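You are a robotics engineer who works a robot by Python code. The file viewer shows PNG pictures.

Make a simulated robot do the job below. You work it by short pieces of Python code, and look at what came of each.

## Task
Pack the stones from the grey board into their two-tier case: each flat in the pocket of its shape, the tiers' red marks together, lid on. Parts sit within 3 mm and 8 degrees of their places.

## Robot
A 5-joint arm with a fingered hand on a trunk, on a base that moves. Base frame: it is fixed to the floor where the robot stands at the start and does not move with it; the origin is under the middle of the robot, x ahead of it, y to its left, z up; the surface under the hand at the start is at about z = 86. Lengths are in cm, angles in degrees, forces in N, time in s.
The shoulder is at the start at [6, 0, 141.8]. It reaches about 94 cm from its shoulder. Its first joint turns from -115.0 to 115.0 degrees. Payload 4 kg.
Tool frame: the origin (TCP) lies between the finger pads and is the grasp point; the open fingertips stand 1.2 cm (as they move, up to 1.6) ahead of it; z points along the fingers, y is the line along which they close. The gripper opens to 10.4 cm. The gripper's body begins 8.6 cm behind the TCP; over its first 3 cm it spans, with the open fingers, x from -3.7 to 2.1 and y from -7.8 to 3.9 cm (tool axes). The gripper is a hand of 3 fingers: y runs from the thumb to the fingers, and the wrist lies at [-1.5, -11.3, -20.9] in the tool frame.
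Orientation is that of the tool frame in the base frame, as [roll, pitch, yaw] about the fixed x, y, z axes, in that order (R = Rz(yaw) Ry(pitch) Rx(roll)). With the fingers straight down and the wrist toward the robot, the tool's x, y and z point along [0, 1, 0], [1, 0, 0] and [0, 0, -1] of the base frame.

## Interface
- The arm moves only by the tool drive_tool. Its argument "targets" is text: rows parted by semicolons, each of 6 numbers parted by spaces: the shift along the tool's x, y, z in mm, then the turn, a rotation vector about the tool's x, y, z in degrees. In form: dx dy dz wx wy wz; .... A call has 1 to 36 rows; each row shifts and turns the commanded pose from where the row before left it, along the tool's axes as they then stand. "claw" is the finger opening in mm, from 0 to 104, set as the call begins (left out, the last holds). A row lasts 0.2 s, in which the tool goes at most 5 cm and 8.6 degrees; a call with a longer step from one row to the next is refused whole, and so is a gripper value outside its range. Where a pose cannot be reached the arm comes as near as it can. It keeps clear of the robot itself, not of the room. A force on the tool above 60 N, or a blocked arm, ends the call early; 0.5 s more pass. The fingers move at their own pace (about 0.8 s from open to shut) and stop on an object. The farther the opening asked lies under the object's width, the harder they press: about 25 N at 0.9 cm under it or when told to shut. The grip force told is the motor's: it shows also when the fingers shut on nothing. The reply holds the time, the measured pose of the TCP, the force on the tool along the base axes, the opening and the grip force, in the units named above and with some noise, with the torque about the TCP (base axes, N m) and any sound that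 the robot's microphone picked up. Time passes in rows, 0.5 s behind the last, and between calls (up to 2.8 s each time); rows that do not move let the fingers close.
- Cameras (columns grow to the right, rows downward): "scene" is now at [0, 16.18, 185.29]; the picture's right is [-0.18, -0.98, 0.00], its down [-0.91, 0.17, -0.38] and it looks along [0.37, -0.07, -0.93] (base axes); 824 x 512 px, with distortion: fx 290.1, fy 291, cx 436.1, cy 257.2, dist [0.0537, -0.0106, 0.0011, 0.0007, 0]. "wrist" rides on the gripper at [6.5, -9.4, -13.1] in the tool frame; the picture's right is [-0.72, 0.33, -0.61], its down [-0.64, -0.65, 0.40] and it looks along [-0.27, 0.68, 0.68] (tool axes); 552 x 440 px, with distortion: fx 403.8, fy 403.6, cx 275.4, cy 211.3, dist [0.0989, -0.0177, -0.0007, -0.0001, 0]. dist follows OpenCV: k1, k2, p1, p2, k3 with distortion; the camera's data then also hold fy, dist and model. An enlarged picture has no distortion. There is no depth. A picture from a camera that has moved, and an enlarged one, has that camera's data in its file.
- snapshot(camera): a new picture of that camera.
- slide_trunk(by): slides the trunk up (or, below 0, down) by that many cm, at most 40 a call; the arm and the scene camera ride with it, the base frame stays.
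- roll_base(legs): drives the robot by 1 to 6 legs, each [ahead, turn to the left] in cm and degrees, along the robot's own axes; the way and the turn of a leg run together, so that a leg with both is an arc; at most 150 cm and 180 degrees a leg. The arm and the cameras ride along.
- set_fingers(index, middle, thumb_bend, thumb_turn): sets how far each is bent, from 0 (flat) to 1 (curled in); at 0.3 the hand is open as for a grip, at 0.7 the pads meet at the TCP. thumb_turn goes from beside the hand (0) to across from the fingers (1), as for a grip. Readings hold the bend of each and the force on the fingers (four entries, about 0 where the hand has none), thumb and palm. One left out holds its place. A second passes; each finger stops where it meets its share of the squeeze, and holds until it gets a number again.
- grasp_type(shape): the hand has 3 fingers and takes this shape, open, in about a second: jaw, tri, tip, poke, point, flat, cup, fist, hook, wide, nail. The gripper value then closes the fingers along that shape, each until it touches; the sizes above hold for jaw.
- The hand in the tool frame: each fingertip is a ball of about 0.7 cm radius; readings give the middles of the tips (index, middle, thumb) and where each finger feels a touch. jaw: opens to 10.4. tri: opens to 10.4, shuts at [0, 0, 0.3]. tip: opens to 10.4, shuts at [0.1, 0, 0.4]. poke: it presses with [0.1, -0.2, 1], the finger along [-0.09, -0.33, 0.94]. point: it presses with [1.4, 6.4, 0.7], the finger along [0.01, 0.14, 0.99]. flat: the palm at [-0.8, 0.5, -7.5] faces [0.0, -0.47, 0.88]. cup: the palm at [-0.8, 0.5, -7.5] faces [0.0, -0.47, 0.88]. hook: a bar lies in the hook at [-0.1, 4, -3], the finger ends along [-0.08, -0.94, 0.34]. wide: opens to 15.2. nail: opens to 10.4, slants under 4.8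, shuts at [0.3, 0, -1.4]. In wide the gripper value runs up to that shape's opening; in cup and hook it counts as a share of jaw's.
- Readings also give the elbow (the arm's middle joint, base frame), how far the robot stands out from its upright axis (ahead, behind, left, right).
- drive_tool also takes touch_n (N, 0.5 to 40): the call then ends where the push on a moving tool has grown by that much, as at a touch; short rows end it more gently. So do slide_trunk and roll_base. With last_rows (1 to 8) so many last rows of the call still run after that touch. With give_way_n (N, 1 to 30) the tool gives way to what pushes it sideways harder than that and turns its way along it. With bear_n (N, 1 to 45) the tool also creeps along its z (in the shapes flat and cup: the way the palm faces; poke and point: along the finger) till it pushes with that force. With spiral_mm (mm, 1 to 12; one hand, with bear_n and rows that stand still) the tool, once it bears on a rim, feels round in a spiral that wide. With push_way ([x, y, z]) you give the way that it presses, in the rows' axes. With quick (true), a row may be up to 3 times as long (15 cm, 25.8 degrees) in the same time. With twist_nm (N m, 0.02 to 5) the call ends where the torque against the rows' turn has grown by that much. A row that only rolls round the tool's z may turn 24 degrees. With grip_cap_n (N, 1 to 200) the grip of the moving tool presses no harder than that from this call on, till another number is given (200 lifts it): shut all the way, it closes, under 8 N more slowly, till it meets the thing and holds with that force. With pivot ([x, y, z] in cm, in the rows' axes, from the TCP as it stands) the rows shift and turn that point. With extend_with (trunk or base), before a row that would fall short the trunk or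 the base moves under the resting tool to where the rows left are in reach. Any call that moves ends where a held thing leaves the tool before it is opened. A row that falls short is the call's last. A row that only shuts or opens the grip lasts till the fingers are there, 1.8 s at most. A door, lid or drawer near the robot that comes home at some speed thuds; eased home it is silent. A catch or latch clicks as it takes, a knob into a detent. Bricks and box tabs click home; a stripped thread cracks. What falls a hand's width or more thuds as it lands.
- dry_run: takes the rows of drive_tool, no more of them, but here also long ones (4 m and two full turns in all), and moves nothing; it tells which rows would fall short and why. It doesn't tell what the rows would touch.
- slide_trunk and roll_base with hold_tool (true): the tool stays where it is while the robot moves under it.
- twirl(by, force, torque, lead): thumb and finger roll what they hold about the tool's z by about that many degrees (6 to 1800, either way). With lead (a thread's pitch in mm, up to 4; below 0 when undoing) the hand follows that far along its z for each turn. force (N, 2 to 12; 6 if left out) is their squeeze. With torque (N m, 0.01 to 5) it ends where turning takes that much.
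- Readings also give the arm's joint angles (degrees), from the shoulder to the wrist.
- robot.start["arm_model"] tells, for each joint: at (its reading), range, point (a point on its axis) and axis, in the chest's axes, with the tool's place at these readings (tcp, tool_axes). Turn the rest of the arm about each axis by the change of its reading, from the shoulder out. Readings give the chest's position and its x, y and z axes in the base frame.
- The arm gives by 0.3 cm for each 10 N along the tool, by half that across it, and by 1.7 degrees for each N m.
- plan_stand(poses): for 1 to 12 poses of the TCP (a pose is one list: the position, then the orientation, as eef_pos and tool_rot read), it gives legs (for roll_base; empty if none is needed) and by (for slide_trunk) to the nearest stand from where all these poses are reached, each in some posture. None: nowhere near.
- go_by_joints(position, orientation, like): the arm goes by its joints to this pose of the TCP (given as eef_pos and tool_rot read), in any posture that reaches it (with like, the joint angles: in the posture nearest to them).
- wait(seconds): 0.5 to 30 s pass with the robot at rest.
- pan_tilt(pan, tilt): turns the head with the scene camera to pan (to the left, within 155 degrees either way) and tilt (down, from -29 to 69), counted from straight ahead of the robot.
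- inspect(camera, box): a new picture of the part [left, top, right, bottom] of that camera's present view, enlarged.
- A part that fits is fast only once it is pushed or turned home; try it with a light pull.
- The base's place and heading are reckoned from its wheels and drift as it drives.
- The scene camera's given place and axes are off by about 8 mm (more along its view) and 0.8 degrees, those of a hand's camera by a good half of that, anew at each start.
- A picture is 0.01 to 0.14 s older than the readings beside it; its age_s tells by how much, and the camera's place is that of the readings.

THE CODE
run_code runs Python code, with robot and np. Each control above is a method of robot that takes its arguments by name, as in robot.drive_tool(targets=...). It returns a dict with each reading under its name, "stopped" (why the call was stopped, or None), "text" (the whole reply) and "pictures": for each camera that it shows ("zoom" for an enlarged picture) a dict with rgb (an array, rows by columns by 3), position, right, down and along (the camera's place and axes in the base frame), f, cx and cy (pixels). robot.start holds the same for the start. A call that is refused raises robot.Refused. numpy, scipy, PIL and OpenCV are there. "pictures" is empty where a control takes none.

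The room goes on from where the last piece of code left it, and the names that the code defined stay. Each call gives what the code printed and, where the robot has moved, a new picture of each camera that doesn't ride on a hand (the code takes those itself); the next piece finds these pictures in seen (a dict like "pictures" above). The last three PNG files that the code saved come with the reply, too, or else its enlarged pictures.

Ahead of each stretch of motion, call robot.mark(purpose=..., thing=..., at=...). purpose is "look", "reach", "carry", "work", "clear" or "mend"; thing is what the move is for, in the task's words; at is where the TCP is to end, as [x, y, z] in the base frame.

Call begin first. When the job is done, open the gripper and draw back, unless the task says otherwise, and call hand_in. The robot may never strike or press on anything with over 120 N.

Request:
begin()

```text
The code runs in /workdir/runs/start0.
time_s: 0.0
eef_pos: [34.43, 2.8, 95.64]
tool_rot: [151.8, -2.7, 90.8]
contact_force: [-0.5, 1.0, -0.6]
moment: [-0.01, 0.01, 0.03]
gripper_width: 10.36
grip_force: 0.1
shape: jaw
bend: [0.3, 0.3, 0.3, 0.97]
finger forces: [0.0, 0.0, 0.1, 0.1, 0.0, 0.0]
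fingertips: [[0.59, 5.86, 0.35], [-1.07, 5.92, 0.45], [-0.01, -5.97, 0.2]]
joint angles: [-2.1, 96.5, 0.0, 133.4, 0.0, -115.2, 3.0]
elbow: [39.3, 1.11, 134.14]
trunk travel left (down, up): [-93.1, 5.9]
robot x, y, heading: [-0.07, -0.13, -0.1]
stands out: [46.5, 28.6, 32.6, 32.6]
chest position: [0.04, -0.06, 141.79]
chest axes: [[1.0, 0.0, 0.0], [0.0, 1.0, -0.0001], [0.0, 0.0001, 1.0]]
head pan, tilt: [-10.6, 67.8]
at 0 s; pictures: scene
```

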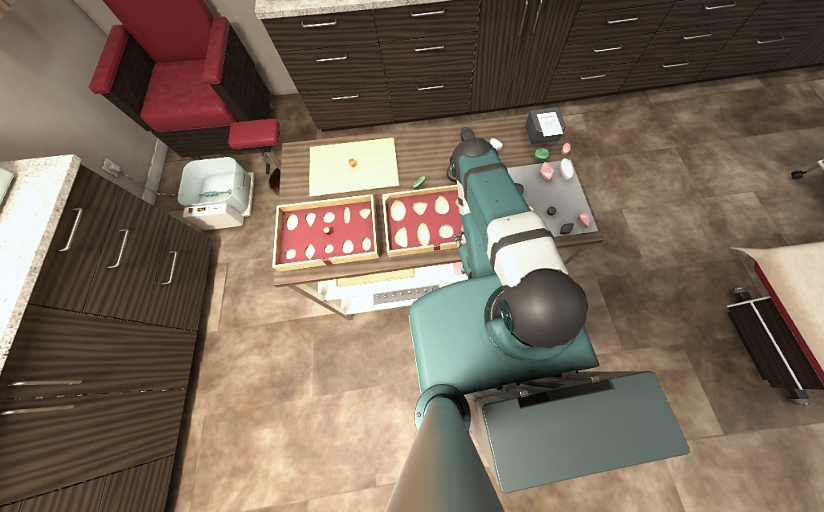

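```python
import json
print({k:v for k,v in robot.start.items() if k not in ('pictures','text')})
p=robot.start['pictures']['scene']
print({k:v for k,v in p.items() if k!='rgb'})
a=robot.inspect(camera='scene',box=[260,120,440,290])
b=robot.inspect(camera='scene',box=[370,150,490,270])
c=robot.inspect(camera='scene',box=[480,110,620,250])
print({k:v for k,v in a['pictures']['zoom'].items() if k!='rgb'}, a['pictures']['zoom']['rgb'].shape)
```

```text
{'stopped': None, 'time_s': 0.0, 'eef_pos': [34.43, 2.8, 95.64], 'tool_rot': [151.8, -2.7, 90.8], 'contact_force': [-0.5, 1.0, -0.6], 'moment': [-0.01, 0.01, 0.03], 'gripper_width': 10.36, 'grip_force': 0.1, 'shape': 'jaw', 'bend': [0.3, 0.3, 0.3, 0.97], 'finger forces': [0.0, 0.0, 0.1, 0.1, 0.0, 0.0], 'fingertips': [[0.59, 5.86, 0.35], [-1.07, 5.92, 0.45], [-0.01, -5.97, 0.2]], 'joint angles': [-2.1, 96.5, 0.0, 133.4, 0.0, -115.2, 3.0], 'elbow': [39.3, 1.11, 134.14], 'trunk travel left (down, up)': [-93.1, 5.9], 'robot x, y, heading': [-0.07, -0.13, -0.1], 'stands out': [46.5, 28.6, 32.6, 32.6], 'chest position': [0.04, -0.06, 141.79], 'chest axes': [[1.0, 0.0, 0.0], [0.0, 1.0, -0.0001], [0.0, 0.0001, 1.0]], 'head pan, tilt': [-10.6, 67.8], 'arm_model': {'at': [-2.09, 96.54, 0.0, 133.39, 0.0, -115.17, 3.05], 'range': [[-112.0, 112.0], [-18.0, 155.0], [0.0, 0.0], [2.0, 147.0], [0.0, 0.0], [-115.0, 115.0], [-172.0, 172.0]], 'point': [[6.0, -0.01, -9.99], [6.0, -0.01, 0.01], [16.1, 0.36, -1.15], [39.27, 1.2, -7.57], [32.99, 0.97, -17.73], [14.55, 0.3, -33.26], [20.9, 0.53, -36.19]], 'axis': [[0.0, 0.0001, -1.0], [-0.0365, 0.9993, 0.0001], [0.0, 0.0, 0.0], [-0.0365, 0.9993, 0.0001], [0.0, 0.0, 0.0], [-0.0365, 0.9993, 0.0001], [0.9075, 0.0332, -0.4188]], 'slides': [False, False, False, False, False, False, False], 'tcp': [34.41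, 2.73, -46.24], 'tool_axes': [[-0.0142, 0.9987, 0.0484], [0.8814, -0.0104, 0.4722], [0.4721, 0.0493, -0.8802]]}}
{'position': array([  0.  ,  16.18, 185.29]), 'right': array([-1.838e-01, -9.830e-01,  1.000e-04]), 'down': array([-0.9103,  0.1702, -0.3773]), 'along': array([ 0.3709, -0.0694, -0.9261]), 'f': 290.1, 'cx': 436.1, 'cy': 257.2, 'fy': 291.0, 'dist': array([ 0.0537, -0.0106,  0.0011,  0.0007,  0.    ]), 'model': 'radial', 'age_s': 0.118}
{'position': array([  0.  ,  16.18, 185.29]), 'right': array([-1.838e-01, -9.830e-01,  1.000e-04]), 'down': array([-0.9103,  0.1702, -0.3773]), 'along': array([ 0.3709, -0.0694, -0.9261]), 'f': 882.0, 'cx': 669.1, 'cy': 411.7, 'age_s': 0.118} (511, 824, 3)
at 0 s; pictures: 002_zoom.png, 003_zoom.png, 004_zoom.png
```

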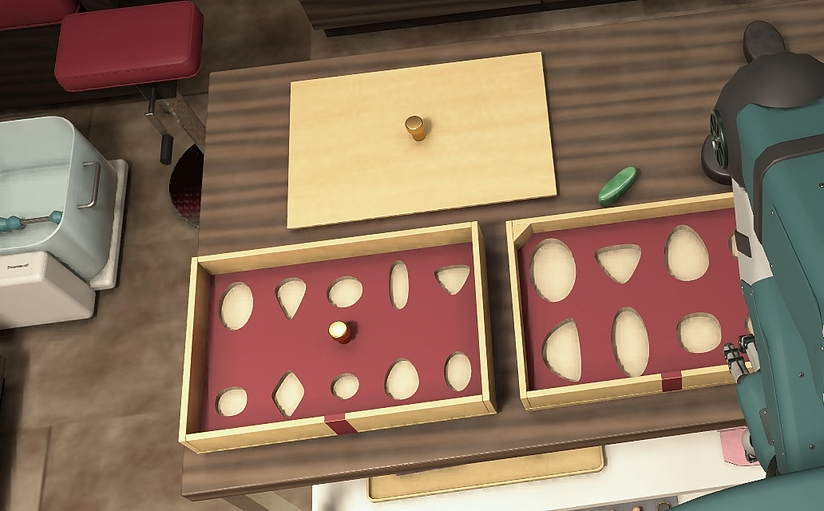

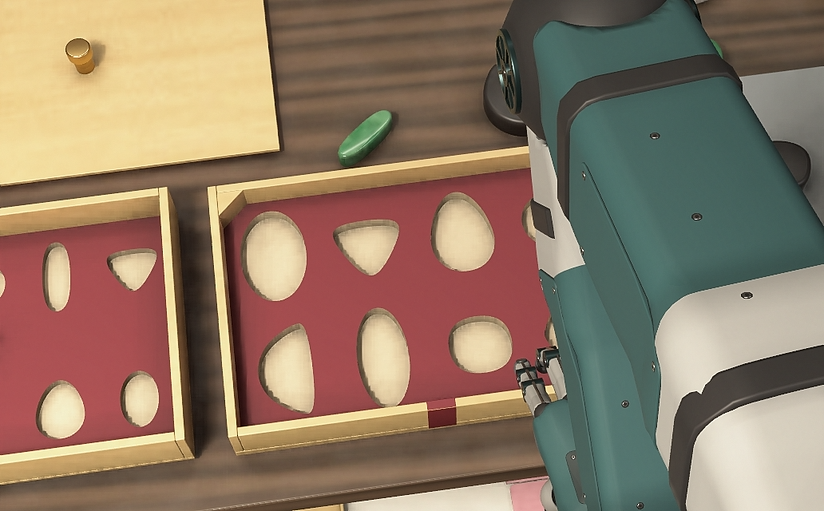

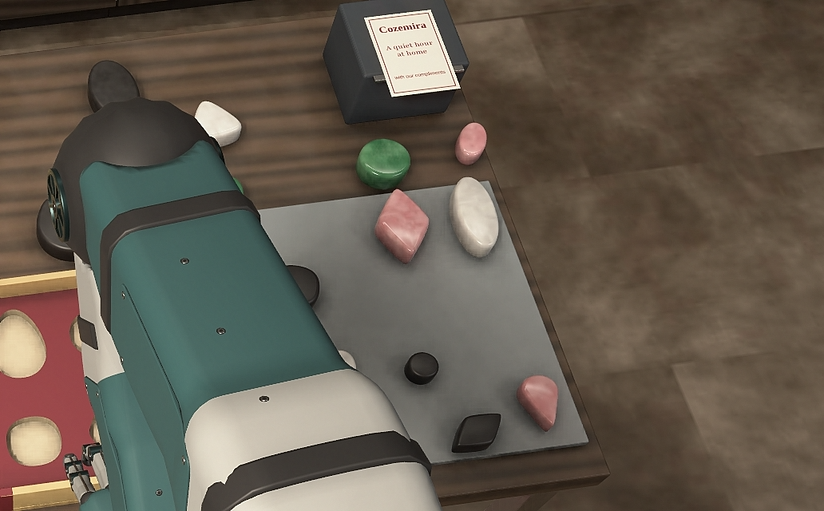

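```python
import time
w=robot.snapshot(camera='wrist')
print({k:v for k,v in w['pictures']['wrist'].items() if k!='rgb'})
from PIL import Image
Image.fromarray(w['pictures']['wrist']['rgb']).resize((1104,880),Image.LANCZOS).save('w0.png')
print([m for m in dir(robot) if not m.startswith('_')])
print(robot.start['text'])
```

```text
{'position': array([ 20.04,   8.79, 102.93]), 'right': array([ 0.0089, -0.7518,  0.6594]), 'down': array([-0.3767, -0.6134, -0.6941]), 'along': array([ 0.9263, -0.2422, -0.2886]), 'f': 403.8, 'cx': 275.4, 'cy': 211.3, 'fy': 403.6, 'dist': array([ 0.0989, -0.0177, -0.0007, -0.0001,  0.    ]), 'model': 'radial', 'age_s': 0.133}
['Refused', 'start']
time_s: 0.0
eef_pos: [34.43, 2.8, 95.64]
tool_rot: [151.8, -2.7, 90.8]
contact_force: [-0.5, 1.0, -0.6]
moment: [-0.01, 0.01, 0.03]
gripper_width: 10.36
grip_force: 0.1
shape: jaw
bend: [0.3, 0.3, 0.3, 0.97]
finger forces: [0.0, 0.0, 0.1, 0.1, 0.0, 0.0]
fingertips: [[0.59, 5.86, 0.35], [-1.07, 5.92, 0.45], [-0.01, -5.97, 0.2]]
joint angles: [-2.1, 96.5, 0.0, 133.4, 0.0, -115.2, 3.0]
elbow: [39.3, 1.11, 134.14]
trunk travel left (down, up): [-93.1, 5.9]
robot x, y, heading: [-0.07, -0.13, -0.1]
stands out: [46.5, 28.6, 32.6, 32.6]
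chest position: [0.04, -0.06, 141.79]
chest axes: [[1.0, 0.0, 0.0], [0.0, 1.0, -0.0001], [0.0, 0.0001, 1.0]]
head pan, tilt: [-10.6, 67.8]
at 0 s; pictures: w0.png
```

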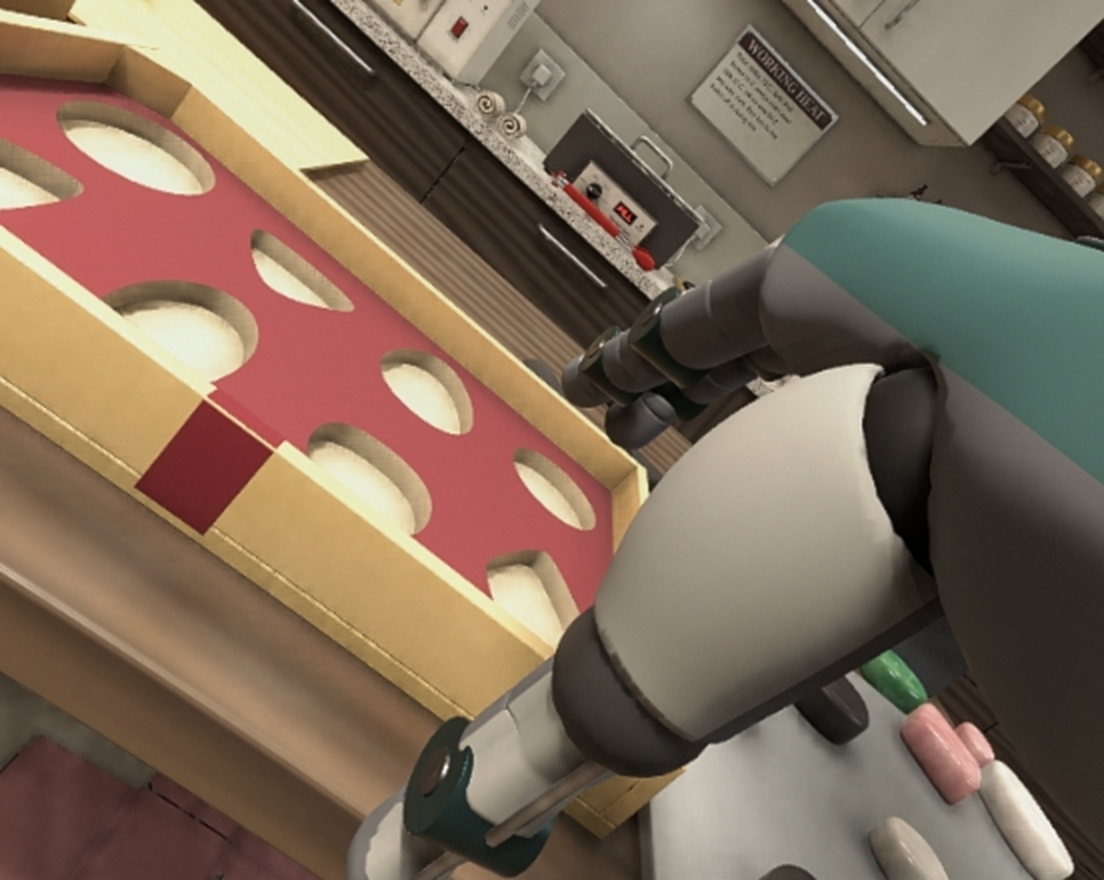

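```python
import cv2, pickle
from scipy.spatial.transform import Rotation as Rot
from scipy.optimize import least_squares
np.set_printoptions(precision=2,suppress=True,linewidth=160)
AM=robot.start['arm_model']
JI=[0,1,3,5,6]
AT=np.array(AM['at']);PT=np.array(AM['point']);AX=np.array(AM['axis'])
TCP0=np.array(AM['tcp']);R0=np.array(AM['tool_axes']).T
u,s_,vt=np.linalg.svd(R0);R0=u@vt
def fk_chest(q):
    R=np.eye(3);t=np.zeros(3);pts=[]
    for i in JI:
        a=AX[i]/np.linalg.norm(AX[i])
        pts.append(R@PT[i]+t)
        Ri=Rot.from_rotvec(a*np.radians(q[i]-AT[i])).as_matrix()
        ti=PT[i]-Ri@PT[i]
        t=R@ti+t;R=R@Ri
    return R@TCP0+t,R@R0,pts
def rpy2R(r): return Rot.from_euler('xyz',r,degrees=True).as_matrix()
def R2rpy(R): return Rot.from_matrix(R).as_euler('xyz',degrees=True)
print('roll axis in tool',R0.T@AX[6],'wrist in tool',R0.T@(PT[5]-TCP0), R0.T@(PT[6]-TCP0))
print('links',np.linalg.norm(PT[3]-PT[1]),np.linalg.norm(PT[5]-PT[3]))
print(fk_chest(np.zeros(7)))
def proj(c,P):
    P=np.asarray(P,float);d=P-c['position']
    x=d@c['right'];y=d@c['down'];z=d@c['along']
    x=x/z;y=y/z
    if 'dist' in c:
        k1,k2,p1,p2,k3=c['dist'];r2=x*x+y*y;g=1+k1*r2+k2*r2*r2+k3*r2**3
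        x,y=x*g+2*p1*x*y+p2*(r2+2*x*x),y*g+p1*(r2+2*y*y)+2*p2*x*y
    return np.stack([c['f']*x+c['cx'],c.get('fy',c['f'])*y+c['cy']],-1)
def ray(c,uv):
    uv=np.asarray(uv,float)
    if 'dist' in c:
        K=np.array([[c['f'],0,c['cx']],[0,c.get('fy',c['f']),c['cy']],[0,0,1]])
        n=cv2.undistortPoints(uv.reshape(-1,1,2),K,np.array(c['dist'])).reshape(uv.shape)
    else:
        n=(uv-[c['cx'],c['cy']])/c['f']
    return n[...,0:1]*c['right']+n[...,1:2]*c['down']+c['along']
def unproj(c,uv,z):
    d=ray(c,uv);return c['position']+d*((z-c['position'][2])/d[...,2:3])
def topdown(cs,z,x0,x1,y0,y1,s=20):
    # picture: up = +x, left = +y
    xs=x1-(np.arange(int((x1-x0)*s))+.5)/s;ys=y1-(np.arange(int((y1-y0)*s))+.5)/s
    X,Y=np.meshgrid(xs,ys,indexing='ij');P=np.stack([X,Y,np.full_like(X,z)],-1)
    out=np.zeros(X.shape+(3,),np.uint8)
    for c in cs:
        uv=proj(c,P).astype(np.float32);h,w=c['rgb'].shape[:2]
        m=(uv[...,0]>=0)&(uv[...,0]<=w-1)&(uv[...,1]>=0)&(uv[...,1]<=h-1)&((P-c['position'])@c['along']>0)
        im=cv2.remap(np.ascontiguousarray(c['rgb']),uv[...,0],uv[...,1],cv2.INTER_CUBIC)
        out[m]=im[m]
    return out
def grid(im,x0,x1,y0,y1,s=20,st=5):
    im=im.copy()
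    for x in np.arange(np.ceil(x0/st)*st,x1,st):
        r=int((x1-x)*s);cv2.line(im,(0,r),(12,r),(0,255,255),1);cv2.putText(im,'%g'%x,(14,r+4),0,.45,(0,255,255),1)
        for y in np.arange(np.ceil(y0/st)*st,y1,st):
            cv2.drawMarker(im,(int((y1-y)*s),r),(0,255,255),0,5,1)
    for y in np.arange(np.ceil(y0/st)*st,y1,st):
        c=int((y1-y)*s);cv2.putText(im,'%g'%y,(c-8,14),0,.45,(0,255,255),1)
    return im
def save(im,n): Image.fromarray(im).save(n)
Z0=[robot.start['pictures']['scene'],a['pictures']['zoom'],b['pictures']['zoom'],c['pictures']['zoom']]
W0=w['pictures']['wrist']
save(grid(topdown(Z0,85,15,85,-50,70,12),15,85,-50,70,12),'td.png')
```

```text
roll axis in tool [0.  0.6 0.8] wrist in tool [ -1.52 -11.35 -20.92] [ -1.52  -7.14 -15.33]
links 34.144009723522515 35.66320933399012
(array([ 9.53,  1.49, 92.95]), array([[-0. , -0.8,  0.6],
       [ 1. , -0. , -0. ],
       [ 0. ,  0.6,  0.8]]), [array([ 6.  , -0.01, -9.99]), array([ 6.  , -0.01,  0.01]), array([ 9.74, -0.02, 33.95]), array([ 6.  , -0.02, 69.42]), array([ 6.  , -0.03, 76.41])])
at 0 s; pictures: td.png
```

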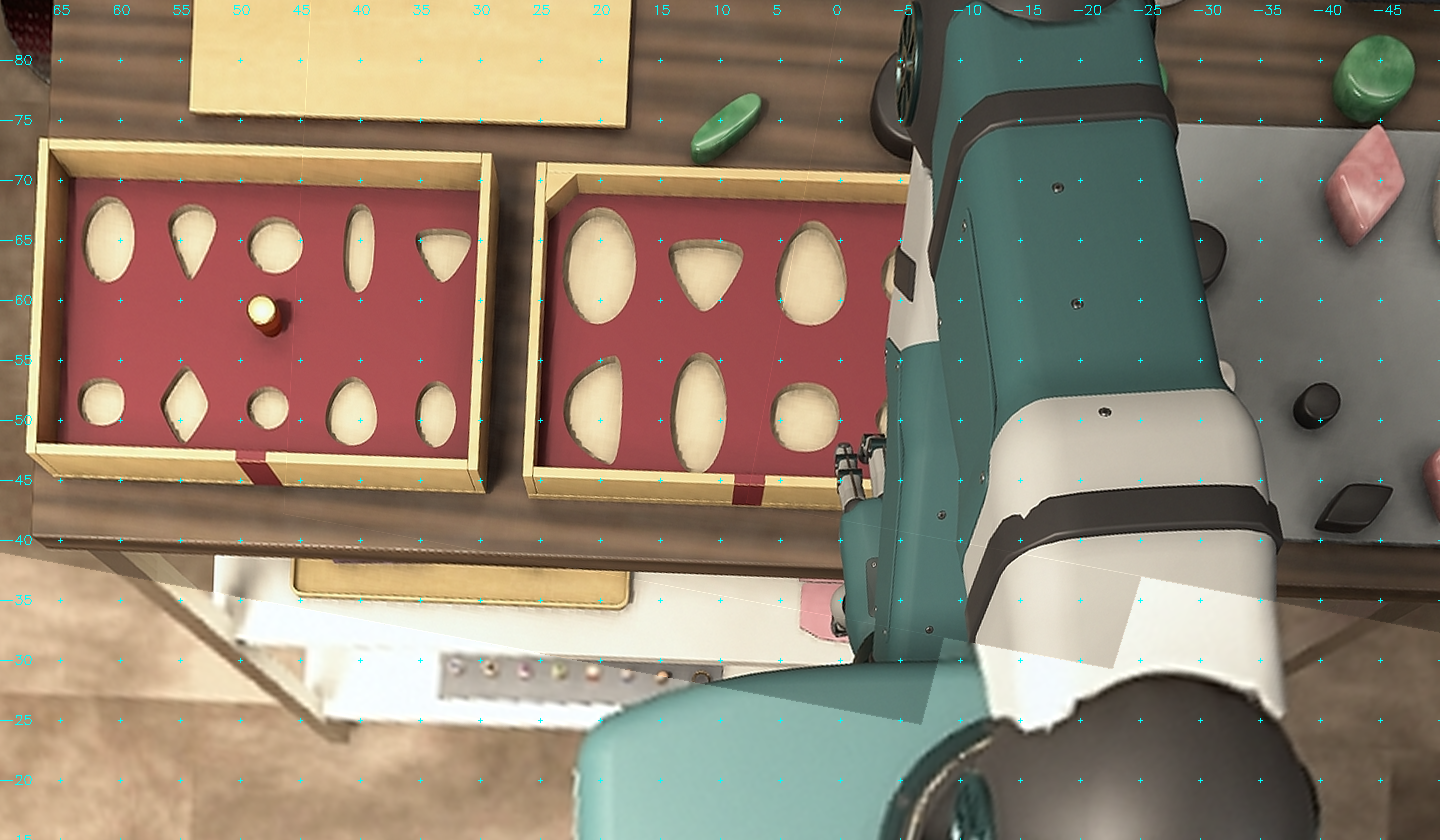

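```python
def tri(obs):
    A=np.zeros((3,3));bb=np.zeros(3);L=[]
    for c,uv in obs:
        d=ray(c,np.array(uv,float));d=d/np.linalg.norm(d);M=np.eye(3)-np.outer(d,d);A+=M;bb+=M@c['position'];L.append((M,c['position']))
    P=np.linalg.solve(A,bb);return P,[round(float(np.linalg.norm(M@(P-o))),2) for M,o in L]
B=Z0[2]
def w2(u,v): return ((u+.5)/2-.5,(v+.5)/2-.5)
print('mark bl',tri([(B,(429,428)),(W0,w2(135,487))]))
print('mark br',tri([(B,(456,425)),(W0,w2(207,535))]))
print('mark tl',tri([(B,(427,401)),(W0,w2(213,388))]))
print('oval',tri([(B,(273,256)),(W0,w2(136,148))]))
print('egg',tri([(B,(462,231)),(W0,w2(427,392))]))
print('round',tri([(B,(479,345)),(W0,w2(369,480))]))
print('lid corner',tri([(B,(278,151)),(W0,w2(368,160))]))
print('tier corner',tri([(B,(208,186)),(W0,w2(155,48))]))
save(grid(topdown([W0],87,35,80,-50,30,16),35,80,-50,30,16),'td.png')
```

```text
mark bl (array([41.91, 10.02, 86.73]), [0.95, 0.95])
mark br (array([42.01,  7.63, 86.49]), [0.9, 0.9])
mark tl (array([42.85, 10.07, 90.3 ]), [1.01, 1.01])
oval (array([60.27, 20.74, 88.29]), [0.87, 0.87])
egg (array([60.81,  3.45, 87.22]), [0.86, 0.86])
round (array([48.99,  4.2 , 87.32]), [0.83, 0.83])
lid corner (array([68.83, 16.22, 92.79]), [1.69, 1.69])
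tier corner (array([67.38, 25.08, 90.49]), [0.48, 0.48])
at 0 s; pictures: td.png
```

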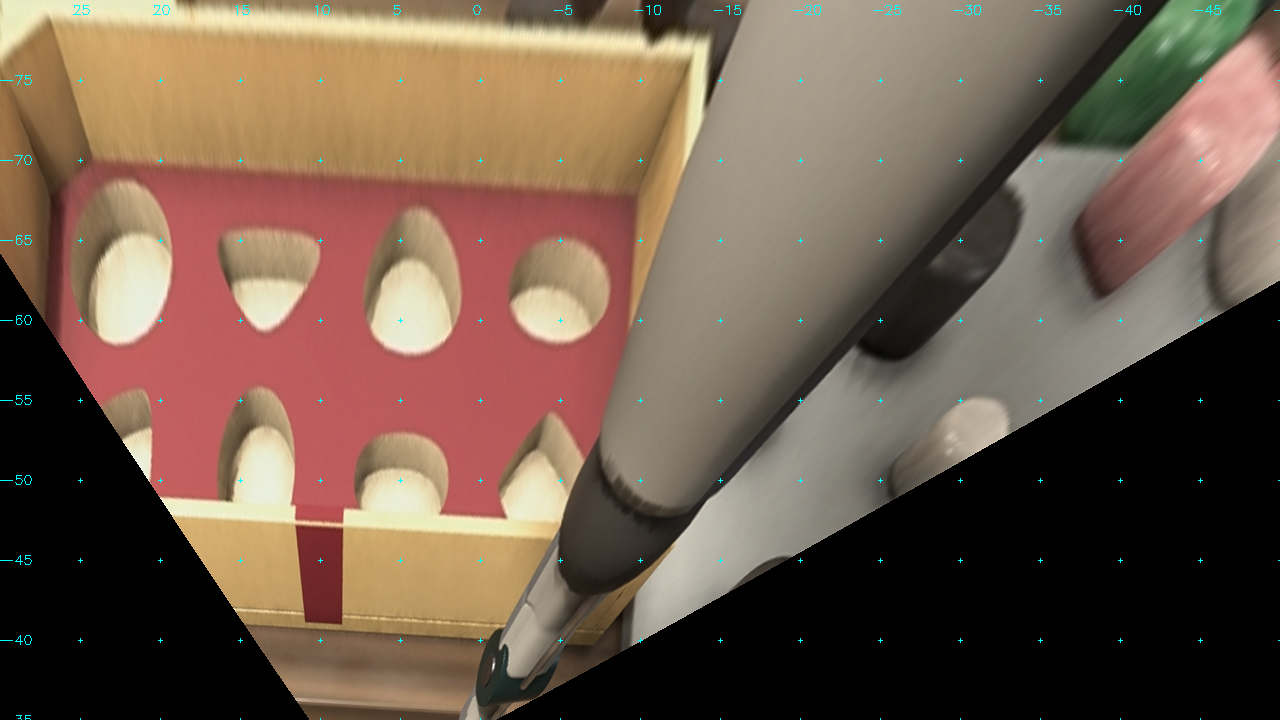

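```python
LOG=[]
ST={'r':robot.start}
def upd(r):
    ST['r']=r;LOG.append({k:v for k,v in r.items() if k!='pictures'});return r
def chest(r=None):
    r=r or ST['r'];Rc=np.array(r['chest axes']).T;u,_,vt=np.linalg.svd(Rc);return np.array(r['chest position']),u@vt
def fk(q,r=None):
    pc,Rc=chest(r);p,R,pts=fk_chest(q);return pc+Rc@p,Rc@R
def pose(r=None):
    r=r or ST['r'];return np.array(r['eef_pos']),rpy2R(r['tool_rot'])
def qnow(): return np.array(ST['r']['joint angles'])
def ik_chest(p,pitch,roll,q0=None):
    # pitch of the roll axis below the horizontal (deg), roll joint (deg)
    def mk(x): return np.array([x[0],x[1],0,x[2],0,90+pitch-x[1]-x[2],roll])
    x0=[-np.degrees(np.arctan2(p[1],p[0]-6)),70,100] if q0 is None else [q0[0],q0[1],q0[3]]
    s=least_squares(lambda x:fk_chest(mk(x))[0]-p,x0,bounds=([-200,-40,-6],[200,180,175]))
    return mk(s.x),np.linalg.norm(s.fun)
def ik(p,pitch,roll,r=None,q0=None):
    pc,Rc=chest(r);return ik_chest(Rc.T@(np.array(p,float)-pc),pitch,roll,q0)
def pitch_of(q): return q[1]+q[3]+q[5]-90
def rows_from(poses):
    out=[]
    for (p0,Ra),(p1,Rb) in zip(poses[:-1],poses[1:]):
        out.append(np.r_[Ra.T@(p1-p0)*10,np.degrees(Rot.from_matrix(Ra.T@Rb).as_rotvec())])
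    return out
def fmt(rows): return '; '.join(' '.join('%.3f'%v for v in r) for r in rows)
def show(r=None):
    r=r or ST['r']
    for k in ['stopped','time_s','eef_pos','tool_rot','contact_force','moment','gripper_width','grip_force','bend','finger forces','fingertips','joint angles','robot x, y, heading','chest position','stands out']:
        print(k,r.get(k),end=' | ')
    print()
q=qnow();print(pitch_of(q),fk(q)[0],R2rpy(fk(q)[1]))
q1,e=ik([6+42*np.cos(np.radians(-72)),42*np.sin(np.radians(-72)),110],53.1,0);print(q1,e,fk(q1)[0],R2rpy(fk(q1)[1]))
n=16
ps=[]
for t in np.linspace(0,1,n+1):
    s1=t*t*(3-2*t);s2=np.sin(min(1,t*1.5)*np.pi/2)
    qq=q+(q1-q)*s2;qq[0]=q[0]+(q1[0]-q[0])*s1;ps.append(fk(qq))
rows=rows_from(ps)
print(np.array([p for p,_ in ps]));print(max(np.linalg.norm(r[:3]) for r in rows),max(np.linalg.norm(r[3:]) for r in rows))
print(robot.dry_run(targets=fmt(rows))['text'])
```

```text
24.700000000000003 [34.48  2.67 95.58] [151.73  -2.72  90.85]
[ 74.09  38.56   0.   136.95   0.   -32.42   0.  ] 4.623580803096799e-13 [ 18.98 -39.94 110.  ] [-179.9     0.     15.91]
[[ 34.48   2.67  95.58]
 [ 38.08   2.29  95.97]
 [ 41.2    0.85  97.03]
 [ 43.62  -1.69  98.62]
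 [ 45.15  -5.21 100.56]
 [ 45.63  -9.47 102.65]
 [ 45.02 -14.15 104.72]
 [ 43.37 -18.91 106.6 ]
 [ 40.85 -23.47 108.14]
 [ 37.69 -27.61 109.26]
 [ 34.14 -31.19 109.88]
 [ 30.47 -34.14 110.  ]
 [ 26.93 -36.42 110.  ]
 [ 23.76 -38.06 110.  ]
 [ 21.23 -39.14 110.  ]
 [ 19.57 -39.75 110.  ]
 [ 18.98 -39.94 110.  ]]
54.34011017066011 7.203815952753997
every row is in reach
fingertips at the last pose, as now bent (base frame): [[21.1, -45.3, 109.6], [19.4, -45.9, 109.5], [17.3, -34.2, 109.8]]
at 0 s; pictures: scene
```

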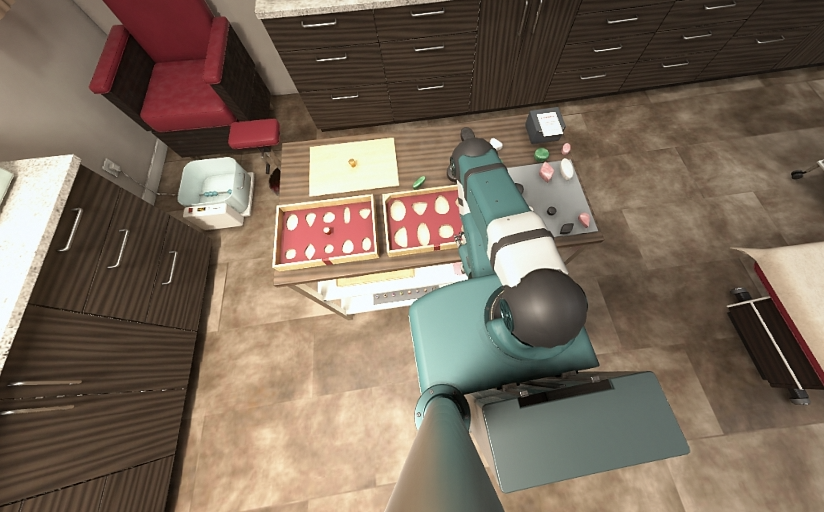

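```python
def cyl(p,r=None):
    pc,Rc=chest(r);l=Rc.T@(np.array(p,float)-pc);return np.array([np.degrees(np.arctan2(l[1],l[0]-6)),np.hypot(l[0]-6,l[1]),l[2]])
def uncyl(u): return np.array([6+u[1]*np.cos(np.radians(u[0])),u[1]*np.sin(np.radians(u[0])),u[2]])
def path_poses(wps,vmax=4.0,wmax=7.0,blend=3.0,ease=True,lin=False):
    # wps: list of (pos, pitch, roll); smooth path from the present pose
    q=qnow();p0,Rm=pose();pc,Rc=chest()
    f=(lambda p:Rc.T@(np.array(p,float)-pc)) if lin else cyl
    g=(lambda u:u) if lin else uncyl
    U=[np.r_[f(p0),pitch_of(q),q[6]]]+[np.r_[f(p),pi,ro] for p,pi,ro in wps]
    D=[U[0]]
    for A,Bq in zip(U[:-1],U[1:]):
        L=max(np.linalg.norm(g(A[:3])-g(Bq[:3])),0.5*np.abs(A[3:]-Bq[3:]).max(),0.02)
        n=max(2,int(L/0.5))
        D+=[A+(Bq-A)*t for t in np.linspace(0,1,n+1)[1:]]
    D=np.array(D)
    if len(wps)>1 and blend>0:
        k=int(blend/0.5);E=D.copy()
        for i in range(len(D)):
            m=min(k,i,len(D)-1-i);E[i]=D[i-m:i+m+1].mean(0)
        D=E
    def ev(u,q0):
        qq,e=ik_chest(g(u[:3]),u[3],u[4],q0);p,R=fk(qq);return pc+Rc@g(u[:3]),R,qq,e
    ev_=[];q0=q
    for u in D:
        o=ev(u,q0);q0=o[2];ev_.append(o)
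    cost=[0]
    for A,Bq in zip(ev_[:-1],ev_[1:]):
        cost.append(cost[-1]+max(np.linalg.norm(A[0]-Bq[0])/vmax,np.degrees(Rot.from_matrix(A[1].T@Bq[1]).magnitude())/wmax,1e-6))
    cost=np.array(cost);n=max(1,int(np.ceil(cost[-1])))
    wt=np.ones(n)
    if ease and n>=2: wt=np.r_[0.5,np.ones(n-1),0.5] if n>2 else np.r_[0.6,1,0.5]
    cs=np.cumsum(wt)/wt.sum()*cost[-1]
    out=[(p0,Rm)];qs=[];q0=q;emax=0
    for cc in cs:
        u=np.array([np.interp(cc,cost,D[:,j]) for j in range(5)]);o=ev(u,q0);q0=o[2];out.append(o[:2]);qs.append(q0);emax=max(emax,o[3])
    return out,np.array(qs),emax
RNG=np.array(AM['range'])
def go(wps,claw=None,dry=False,vmax=4.0,wmax=7.0,blend=3.0,lin=False,hold=0,ease=True,**kw):
    ps,qs,e=path_poses(wps,vmax,wmax,blend,ease,lin)
    bad=(qs<RNG[:,0]-.6)|(qs>RNG[:,1]+.6)
    if e>0.05 or bad.any():
        print('PLAN PROBLEM',e,qs.min(0),qs.max(0))
        if not dry: raise RuntimeError('plan')
    rows=rows_from(ps)+[np.zeros(6)]*hold
    if dry:
        print(len(rows),'rows; q end',qs[-1]);print(robot.dry_run(targets=fmt(rows[:36]))['text']);return ps,qs
    for i in range(0,len(rows),36):
        a_=dict(targets=fmt(rows[i:i+36]),**kw)
        if claw is not None: a_['claw']=claw
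        r=upd(robot.drive_tool(**a_))
        if r['stopped']: print('STOPPED',r['stopped']);break
    return r
PICS=[]
def snap(cam,name=None,scale=2):
    r=robot.snapshot(camera=cam);c=dict(r['pictures'][cam]);c['state']={k:v for k,v in (r if 'eef_pos' in r else ST['r']).items() if k!='pictures'};c['cam']=cam;c['id']=len(PICS);PICS.append(c)
    if name: Image.fromarray(c['rgb']).resize((c['rgb'].shape[1]*scale,c['rgb'].shape[0]*scale),Image.LANCZOS).save(name)
    return c
def zoom(cam,box):
    r=robot.inspect(camera=cam,box=[int(round(v)) for v in box]);c=dict(r['pictures']['zoom']);c['state']={k:v for k,v in (r if 'eef_pos' in r else ST['r']).items() if k!='pictures'};c['cam']=cam;c['id']=len(PICS);PICS.append(c);return c
def pol(h,r_,z): return [6+r_*np.cos(np.radians(h)),r_*np.sin(np.radians(h)),z]
robot.mark(purpose='look',thing='stones on the grey board',at=pol(-72,42,110))
r=go([(pol(3,33,104),40,2),(pol(-22,42,110),53.1,0)],blend=5);show()
W1=snap('wrist','w1.png')
r=go([(pol(-72,42,110),53.1,0)]);show()
```

```text
stopped None | time_s 1.3 | eef_pos [39.57, 0.36, 103.6] | tool_rot [166.9, -1.2, 86.5] | contact_force [0.0, -0.3, 0.7] | moment [0.0, -0.02, 0.03] | gripper_width 10.36 | grip_force 0.2 | bend [0.3, 0.3, 0.3, 0.97] | finger forces [0.0, 0.0, 0.1, 0.0, 0.0, 0.0] | fingertips [[0.59, 5.86, 0.35], [-1.07, 5.92, 0.45], [-0.01, -5.97, 0.2]] | joint angles [2.3, 62.7, 0.0, 146.7, 0.0, -79.5, 1.8] | robot x, y, heading [-0.07, -0.13, -0.1] | chest position [0.06, -0.02, 141.79] | stands out [46.7, 28.6, 32.6, 32.6] | 
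stopped None | time_s 4.6 | eef_pos [19.12, -40.01, 109.89] | tool_rot [-179.6, -0.2, 15.9] | contact_force [0.3, -0.2, -0.4] | moment [0.01, 0.0, -0.02] | gripper_width 10.36 | grip_force 0.0 | bend [0.3, 0.3, 0.3, 0.97] | finger forces [0.1, 0.0, 0.0, 0.0, 0.0, 0.0] | fingertips [[0.59, 5.86, 0.35], [-1.07, 5.92, 0.45], [-0.01, -5.97, 0.2]] | joint angles [73.8, 38.8, 0.0, 136.4, 0.0, -31.9, 0.4] | robot x, y, heading [-0.07, -0.13, -0.1] | chest position [0.05, -0.07, 141.79] | stands out [28.6, 28.6, 32.6, 47.8] |
at 5 s; pictures: scene, w1.png
```

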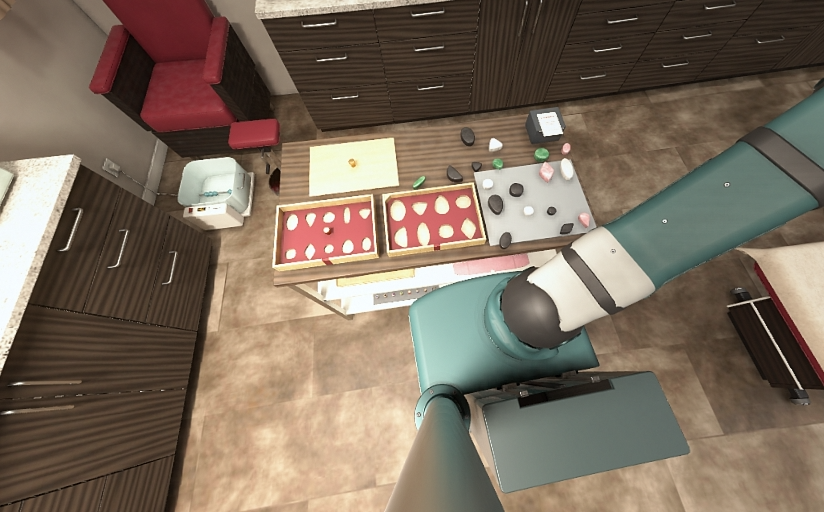

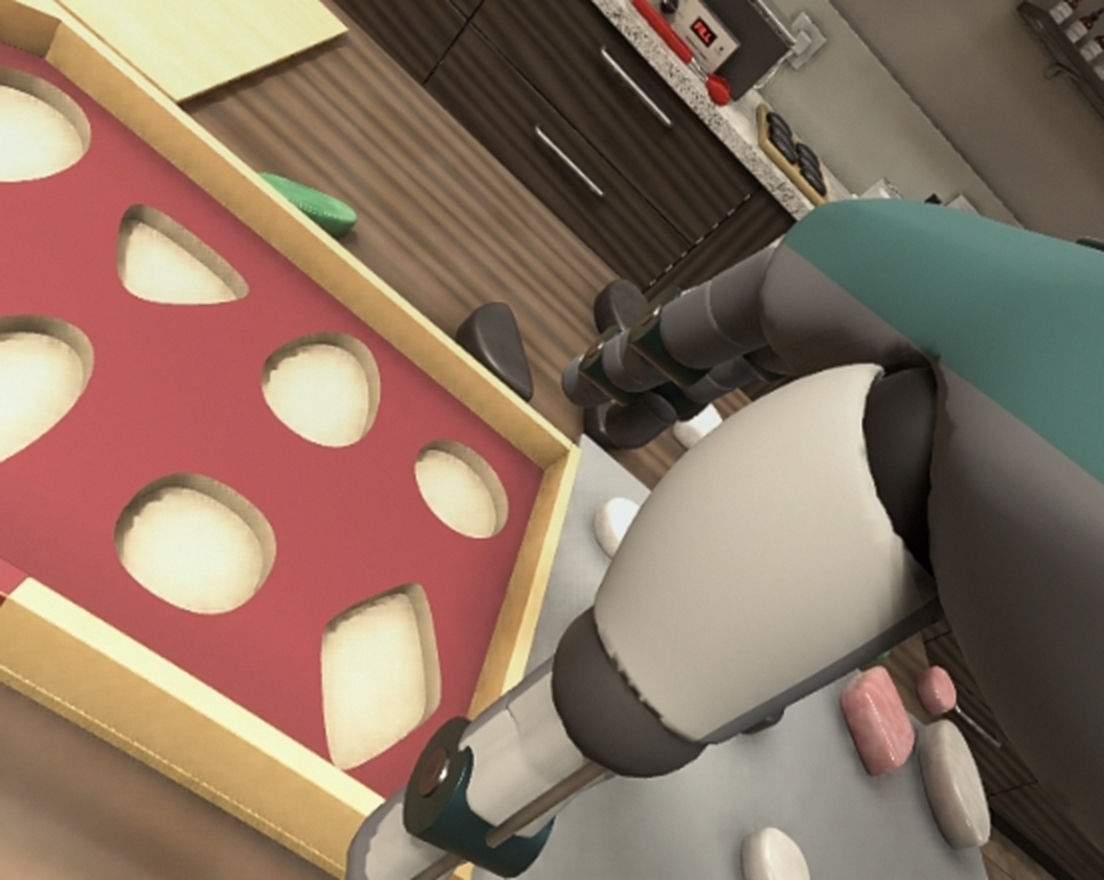

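```python
print(LOG[0]['text'][:600])
S1=snap('scene')
ZA=[]
for (l,t) in [(268,185),(330,185),(380,170),(440,150),(500,140),(470,185),(520,185),(300,125),(430,110),(500,100),(268,215),(370,205)]:
    ZA.append(zoom('scene',[l,t,l+96,t+60]))
print(ZA[0]['f'],ZA[0]['rgb'].shape, S1['state'].keys())
big=[zoom('scene',[260,110,460,290]),zoom('scene',[420,100,620,260])]
save(grid(topdown([S1]+big+ZA,88,33,100,-58,5,16),33,100,-58,5,16),'td_board.png')
save(grid(topdown([S1]+big+ZA,87.6,35,75,-15,70,18),35,75,-15,70,18),'td_tiers.png')
save(zoom('scene',[465,150,605,255])['rgb'],'board.png')
```

```text
time_s: 1.3
eef_pos: [39.57, 0.36, 103.6]
tool_rot: [166.9, -1.2, 86.5]
contact_force: [0.0, -0.3, 0.7]
moment: [0.0, -0.02, 0.03]
gripper_width: 10.36
grip_force: 0.2
shape: jaw
bend: [0.3, 0.3, 0.3, 0.97]
finger forces: [0.0, 0.0, 0.1, 0.0, 0.0, 0.0]
fingertips: [[0.59, 5.86, 0.35], [-1.07, 5.92, 0.45], [-0.01, -5.97, 0.2]]
joint angles: [2.3, 62.7, 0.0, 146.7, 0.0, -79.5, 1.8]
elbow: [37.91, -1.29, 154.22]
out of reach, approached as far as the arm can: row 4 (row 4: joint 3 at its end (1 is at the shoulder); short by 2.4 cm and 3.0 degrees)
joints allow a turn about the tool's z of: [0.0, 
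2488.7 (511, 824, 3) dict_keys(['stopped', 'text', 'time_s', 'eef_pos', 'tool_rot', 'contact_force', 'moment', 'gripper_width', 'grip_force', 'shape', 'bend', 'finger forces', 'fingertips', 'joint angles', 'elbow', "joints allow a turn about the tool's z of", 'trunk travel left (down, up)', 'robot x, y, heading', 'stands out', 'chest position', 'chest axes', 'head pan, tilt'])
at 5 s; pictures: td_board.png, td_tiers.png, board.png
```

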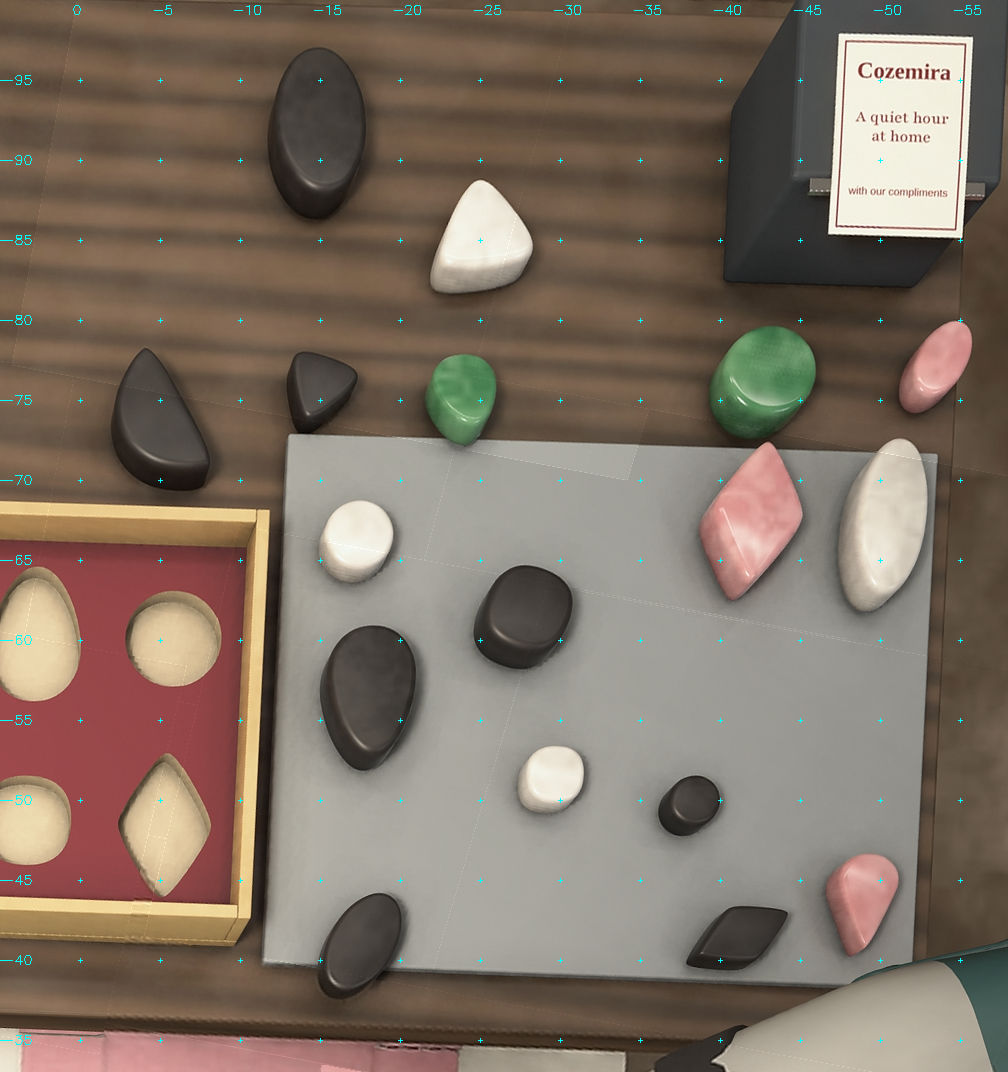

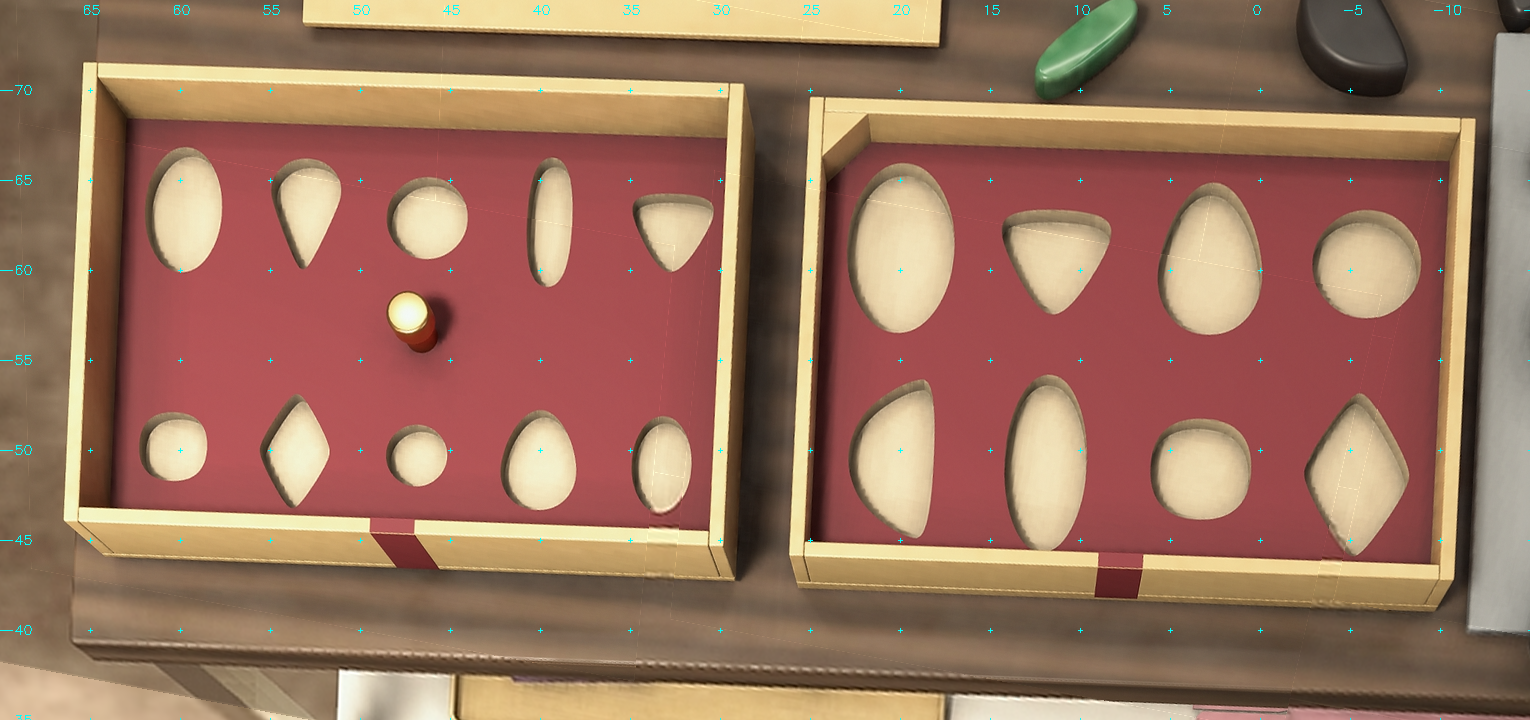

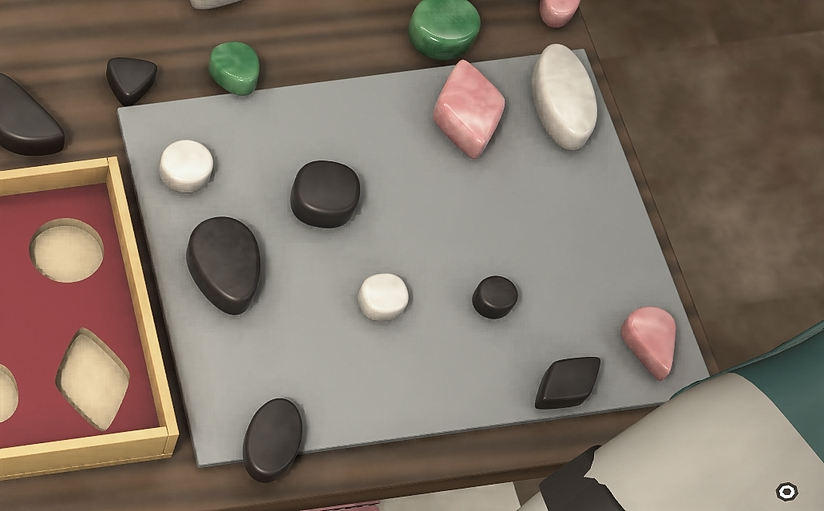

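```python
print(S1['state']['text'])
STN={'oval_L':(92,-15),'tri_L':(85,-25),'egg_L':(56.5,-18),'circ_L':(76,-42.7),'half_L':(73.7,-5),'long_L':(67,-50),'sq_L':(61.5,-27.7),'dia_L':(67.5,-42),
'oval_M':(41,-17.5),'drop':(43.5,-49),'circ_M':(66,-17.3),'long_S':(72.5,9.7),'tri_S':(75.7,-15),'sq_S':(51.3,-29.5),'dia_S':(41.4,-41),'circ_S':(49.7,-38),'egg_S':(75,-23.8),'oval_S':(77,-53.4)}
ZS={}
tiles=[]
for k,(x,y) in STN.items():
    u,v=proj(S1,[x,y,88]);ZS[k]=zoom('scene',[u-40,v-25,u+40,v+25])
    t=topdown([ZS[k]],88,x-6.5,x+6.5,y-5,y+5,26);cv2.putText(t,k,(4,16),0,.55,(255,255,0),1);tiles.append(t)
print(ZS[k]['f'])
save(np.vstack([np.hstack(tiles[i*6:i*6+6]) for i in range(3)]),'stones.png')
save(grid(topdown([S1],0,-70,200,-220,180,3.5),-70,200,-220,180,3.5,20),'floor.png')
save(zoom('scene',[260,230,620,330])['rgb'],'front.png')
```

```text
time_s: 4.6
eef_pos: [19.12, -40.01, 109.89]
tool_rot: [-179.6, -0.2, 15.9]
contact_force: [0.3, -0.2, -0.4]
moment: [0.01, 0.0, -0.02]
gripper_width: 10.36
grip_force: 0.0
shape: jaw
bend: [0.3, 0.3, 0.3, 0.97]
finger forces: [0.1, 0.0, 0.0, 0.0, 0.0, 0.0]
fingertips: [[0.59, 5.86, 0.35], [-1.07, 5.92, 0.45], [-0.01, -5.97, 0.2]]
joint angles: [73.8, 38.8, 0.0, 136.4, 0.0, -31.9, 0.4]
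elbow: [12.9, -23.29, 165.78]
joints allow a turn about the tool's z of: [0.0, 0.0]
trunk travel left (down, up): [-93.1, 5.9]
robot x, y, heading: [-0.07, -0.13, -0.1]
stands out: [28.6, 28.6, 32.6, 47.8]
chest position: [0.05, -0.07, 141.79]
chest axes: [[1.0, 0.0, 0.0], [0.0, 1.0, 0.0], [0.0, 0.0, 1.0]]
head pan, tilt: [-10.6, 67.8]
2990.4
at 5 s; pictures: stones.png, floor.png, front.png
```

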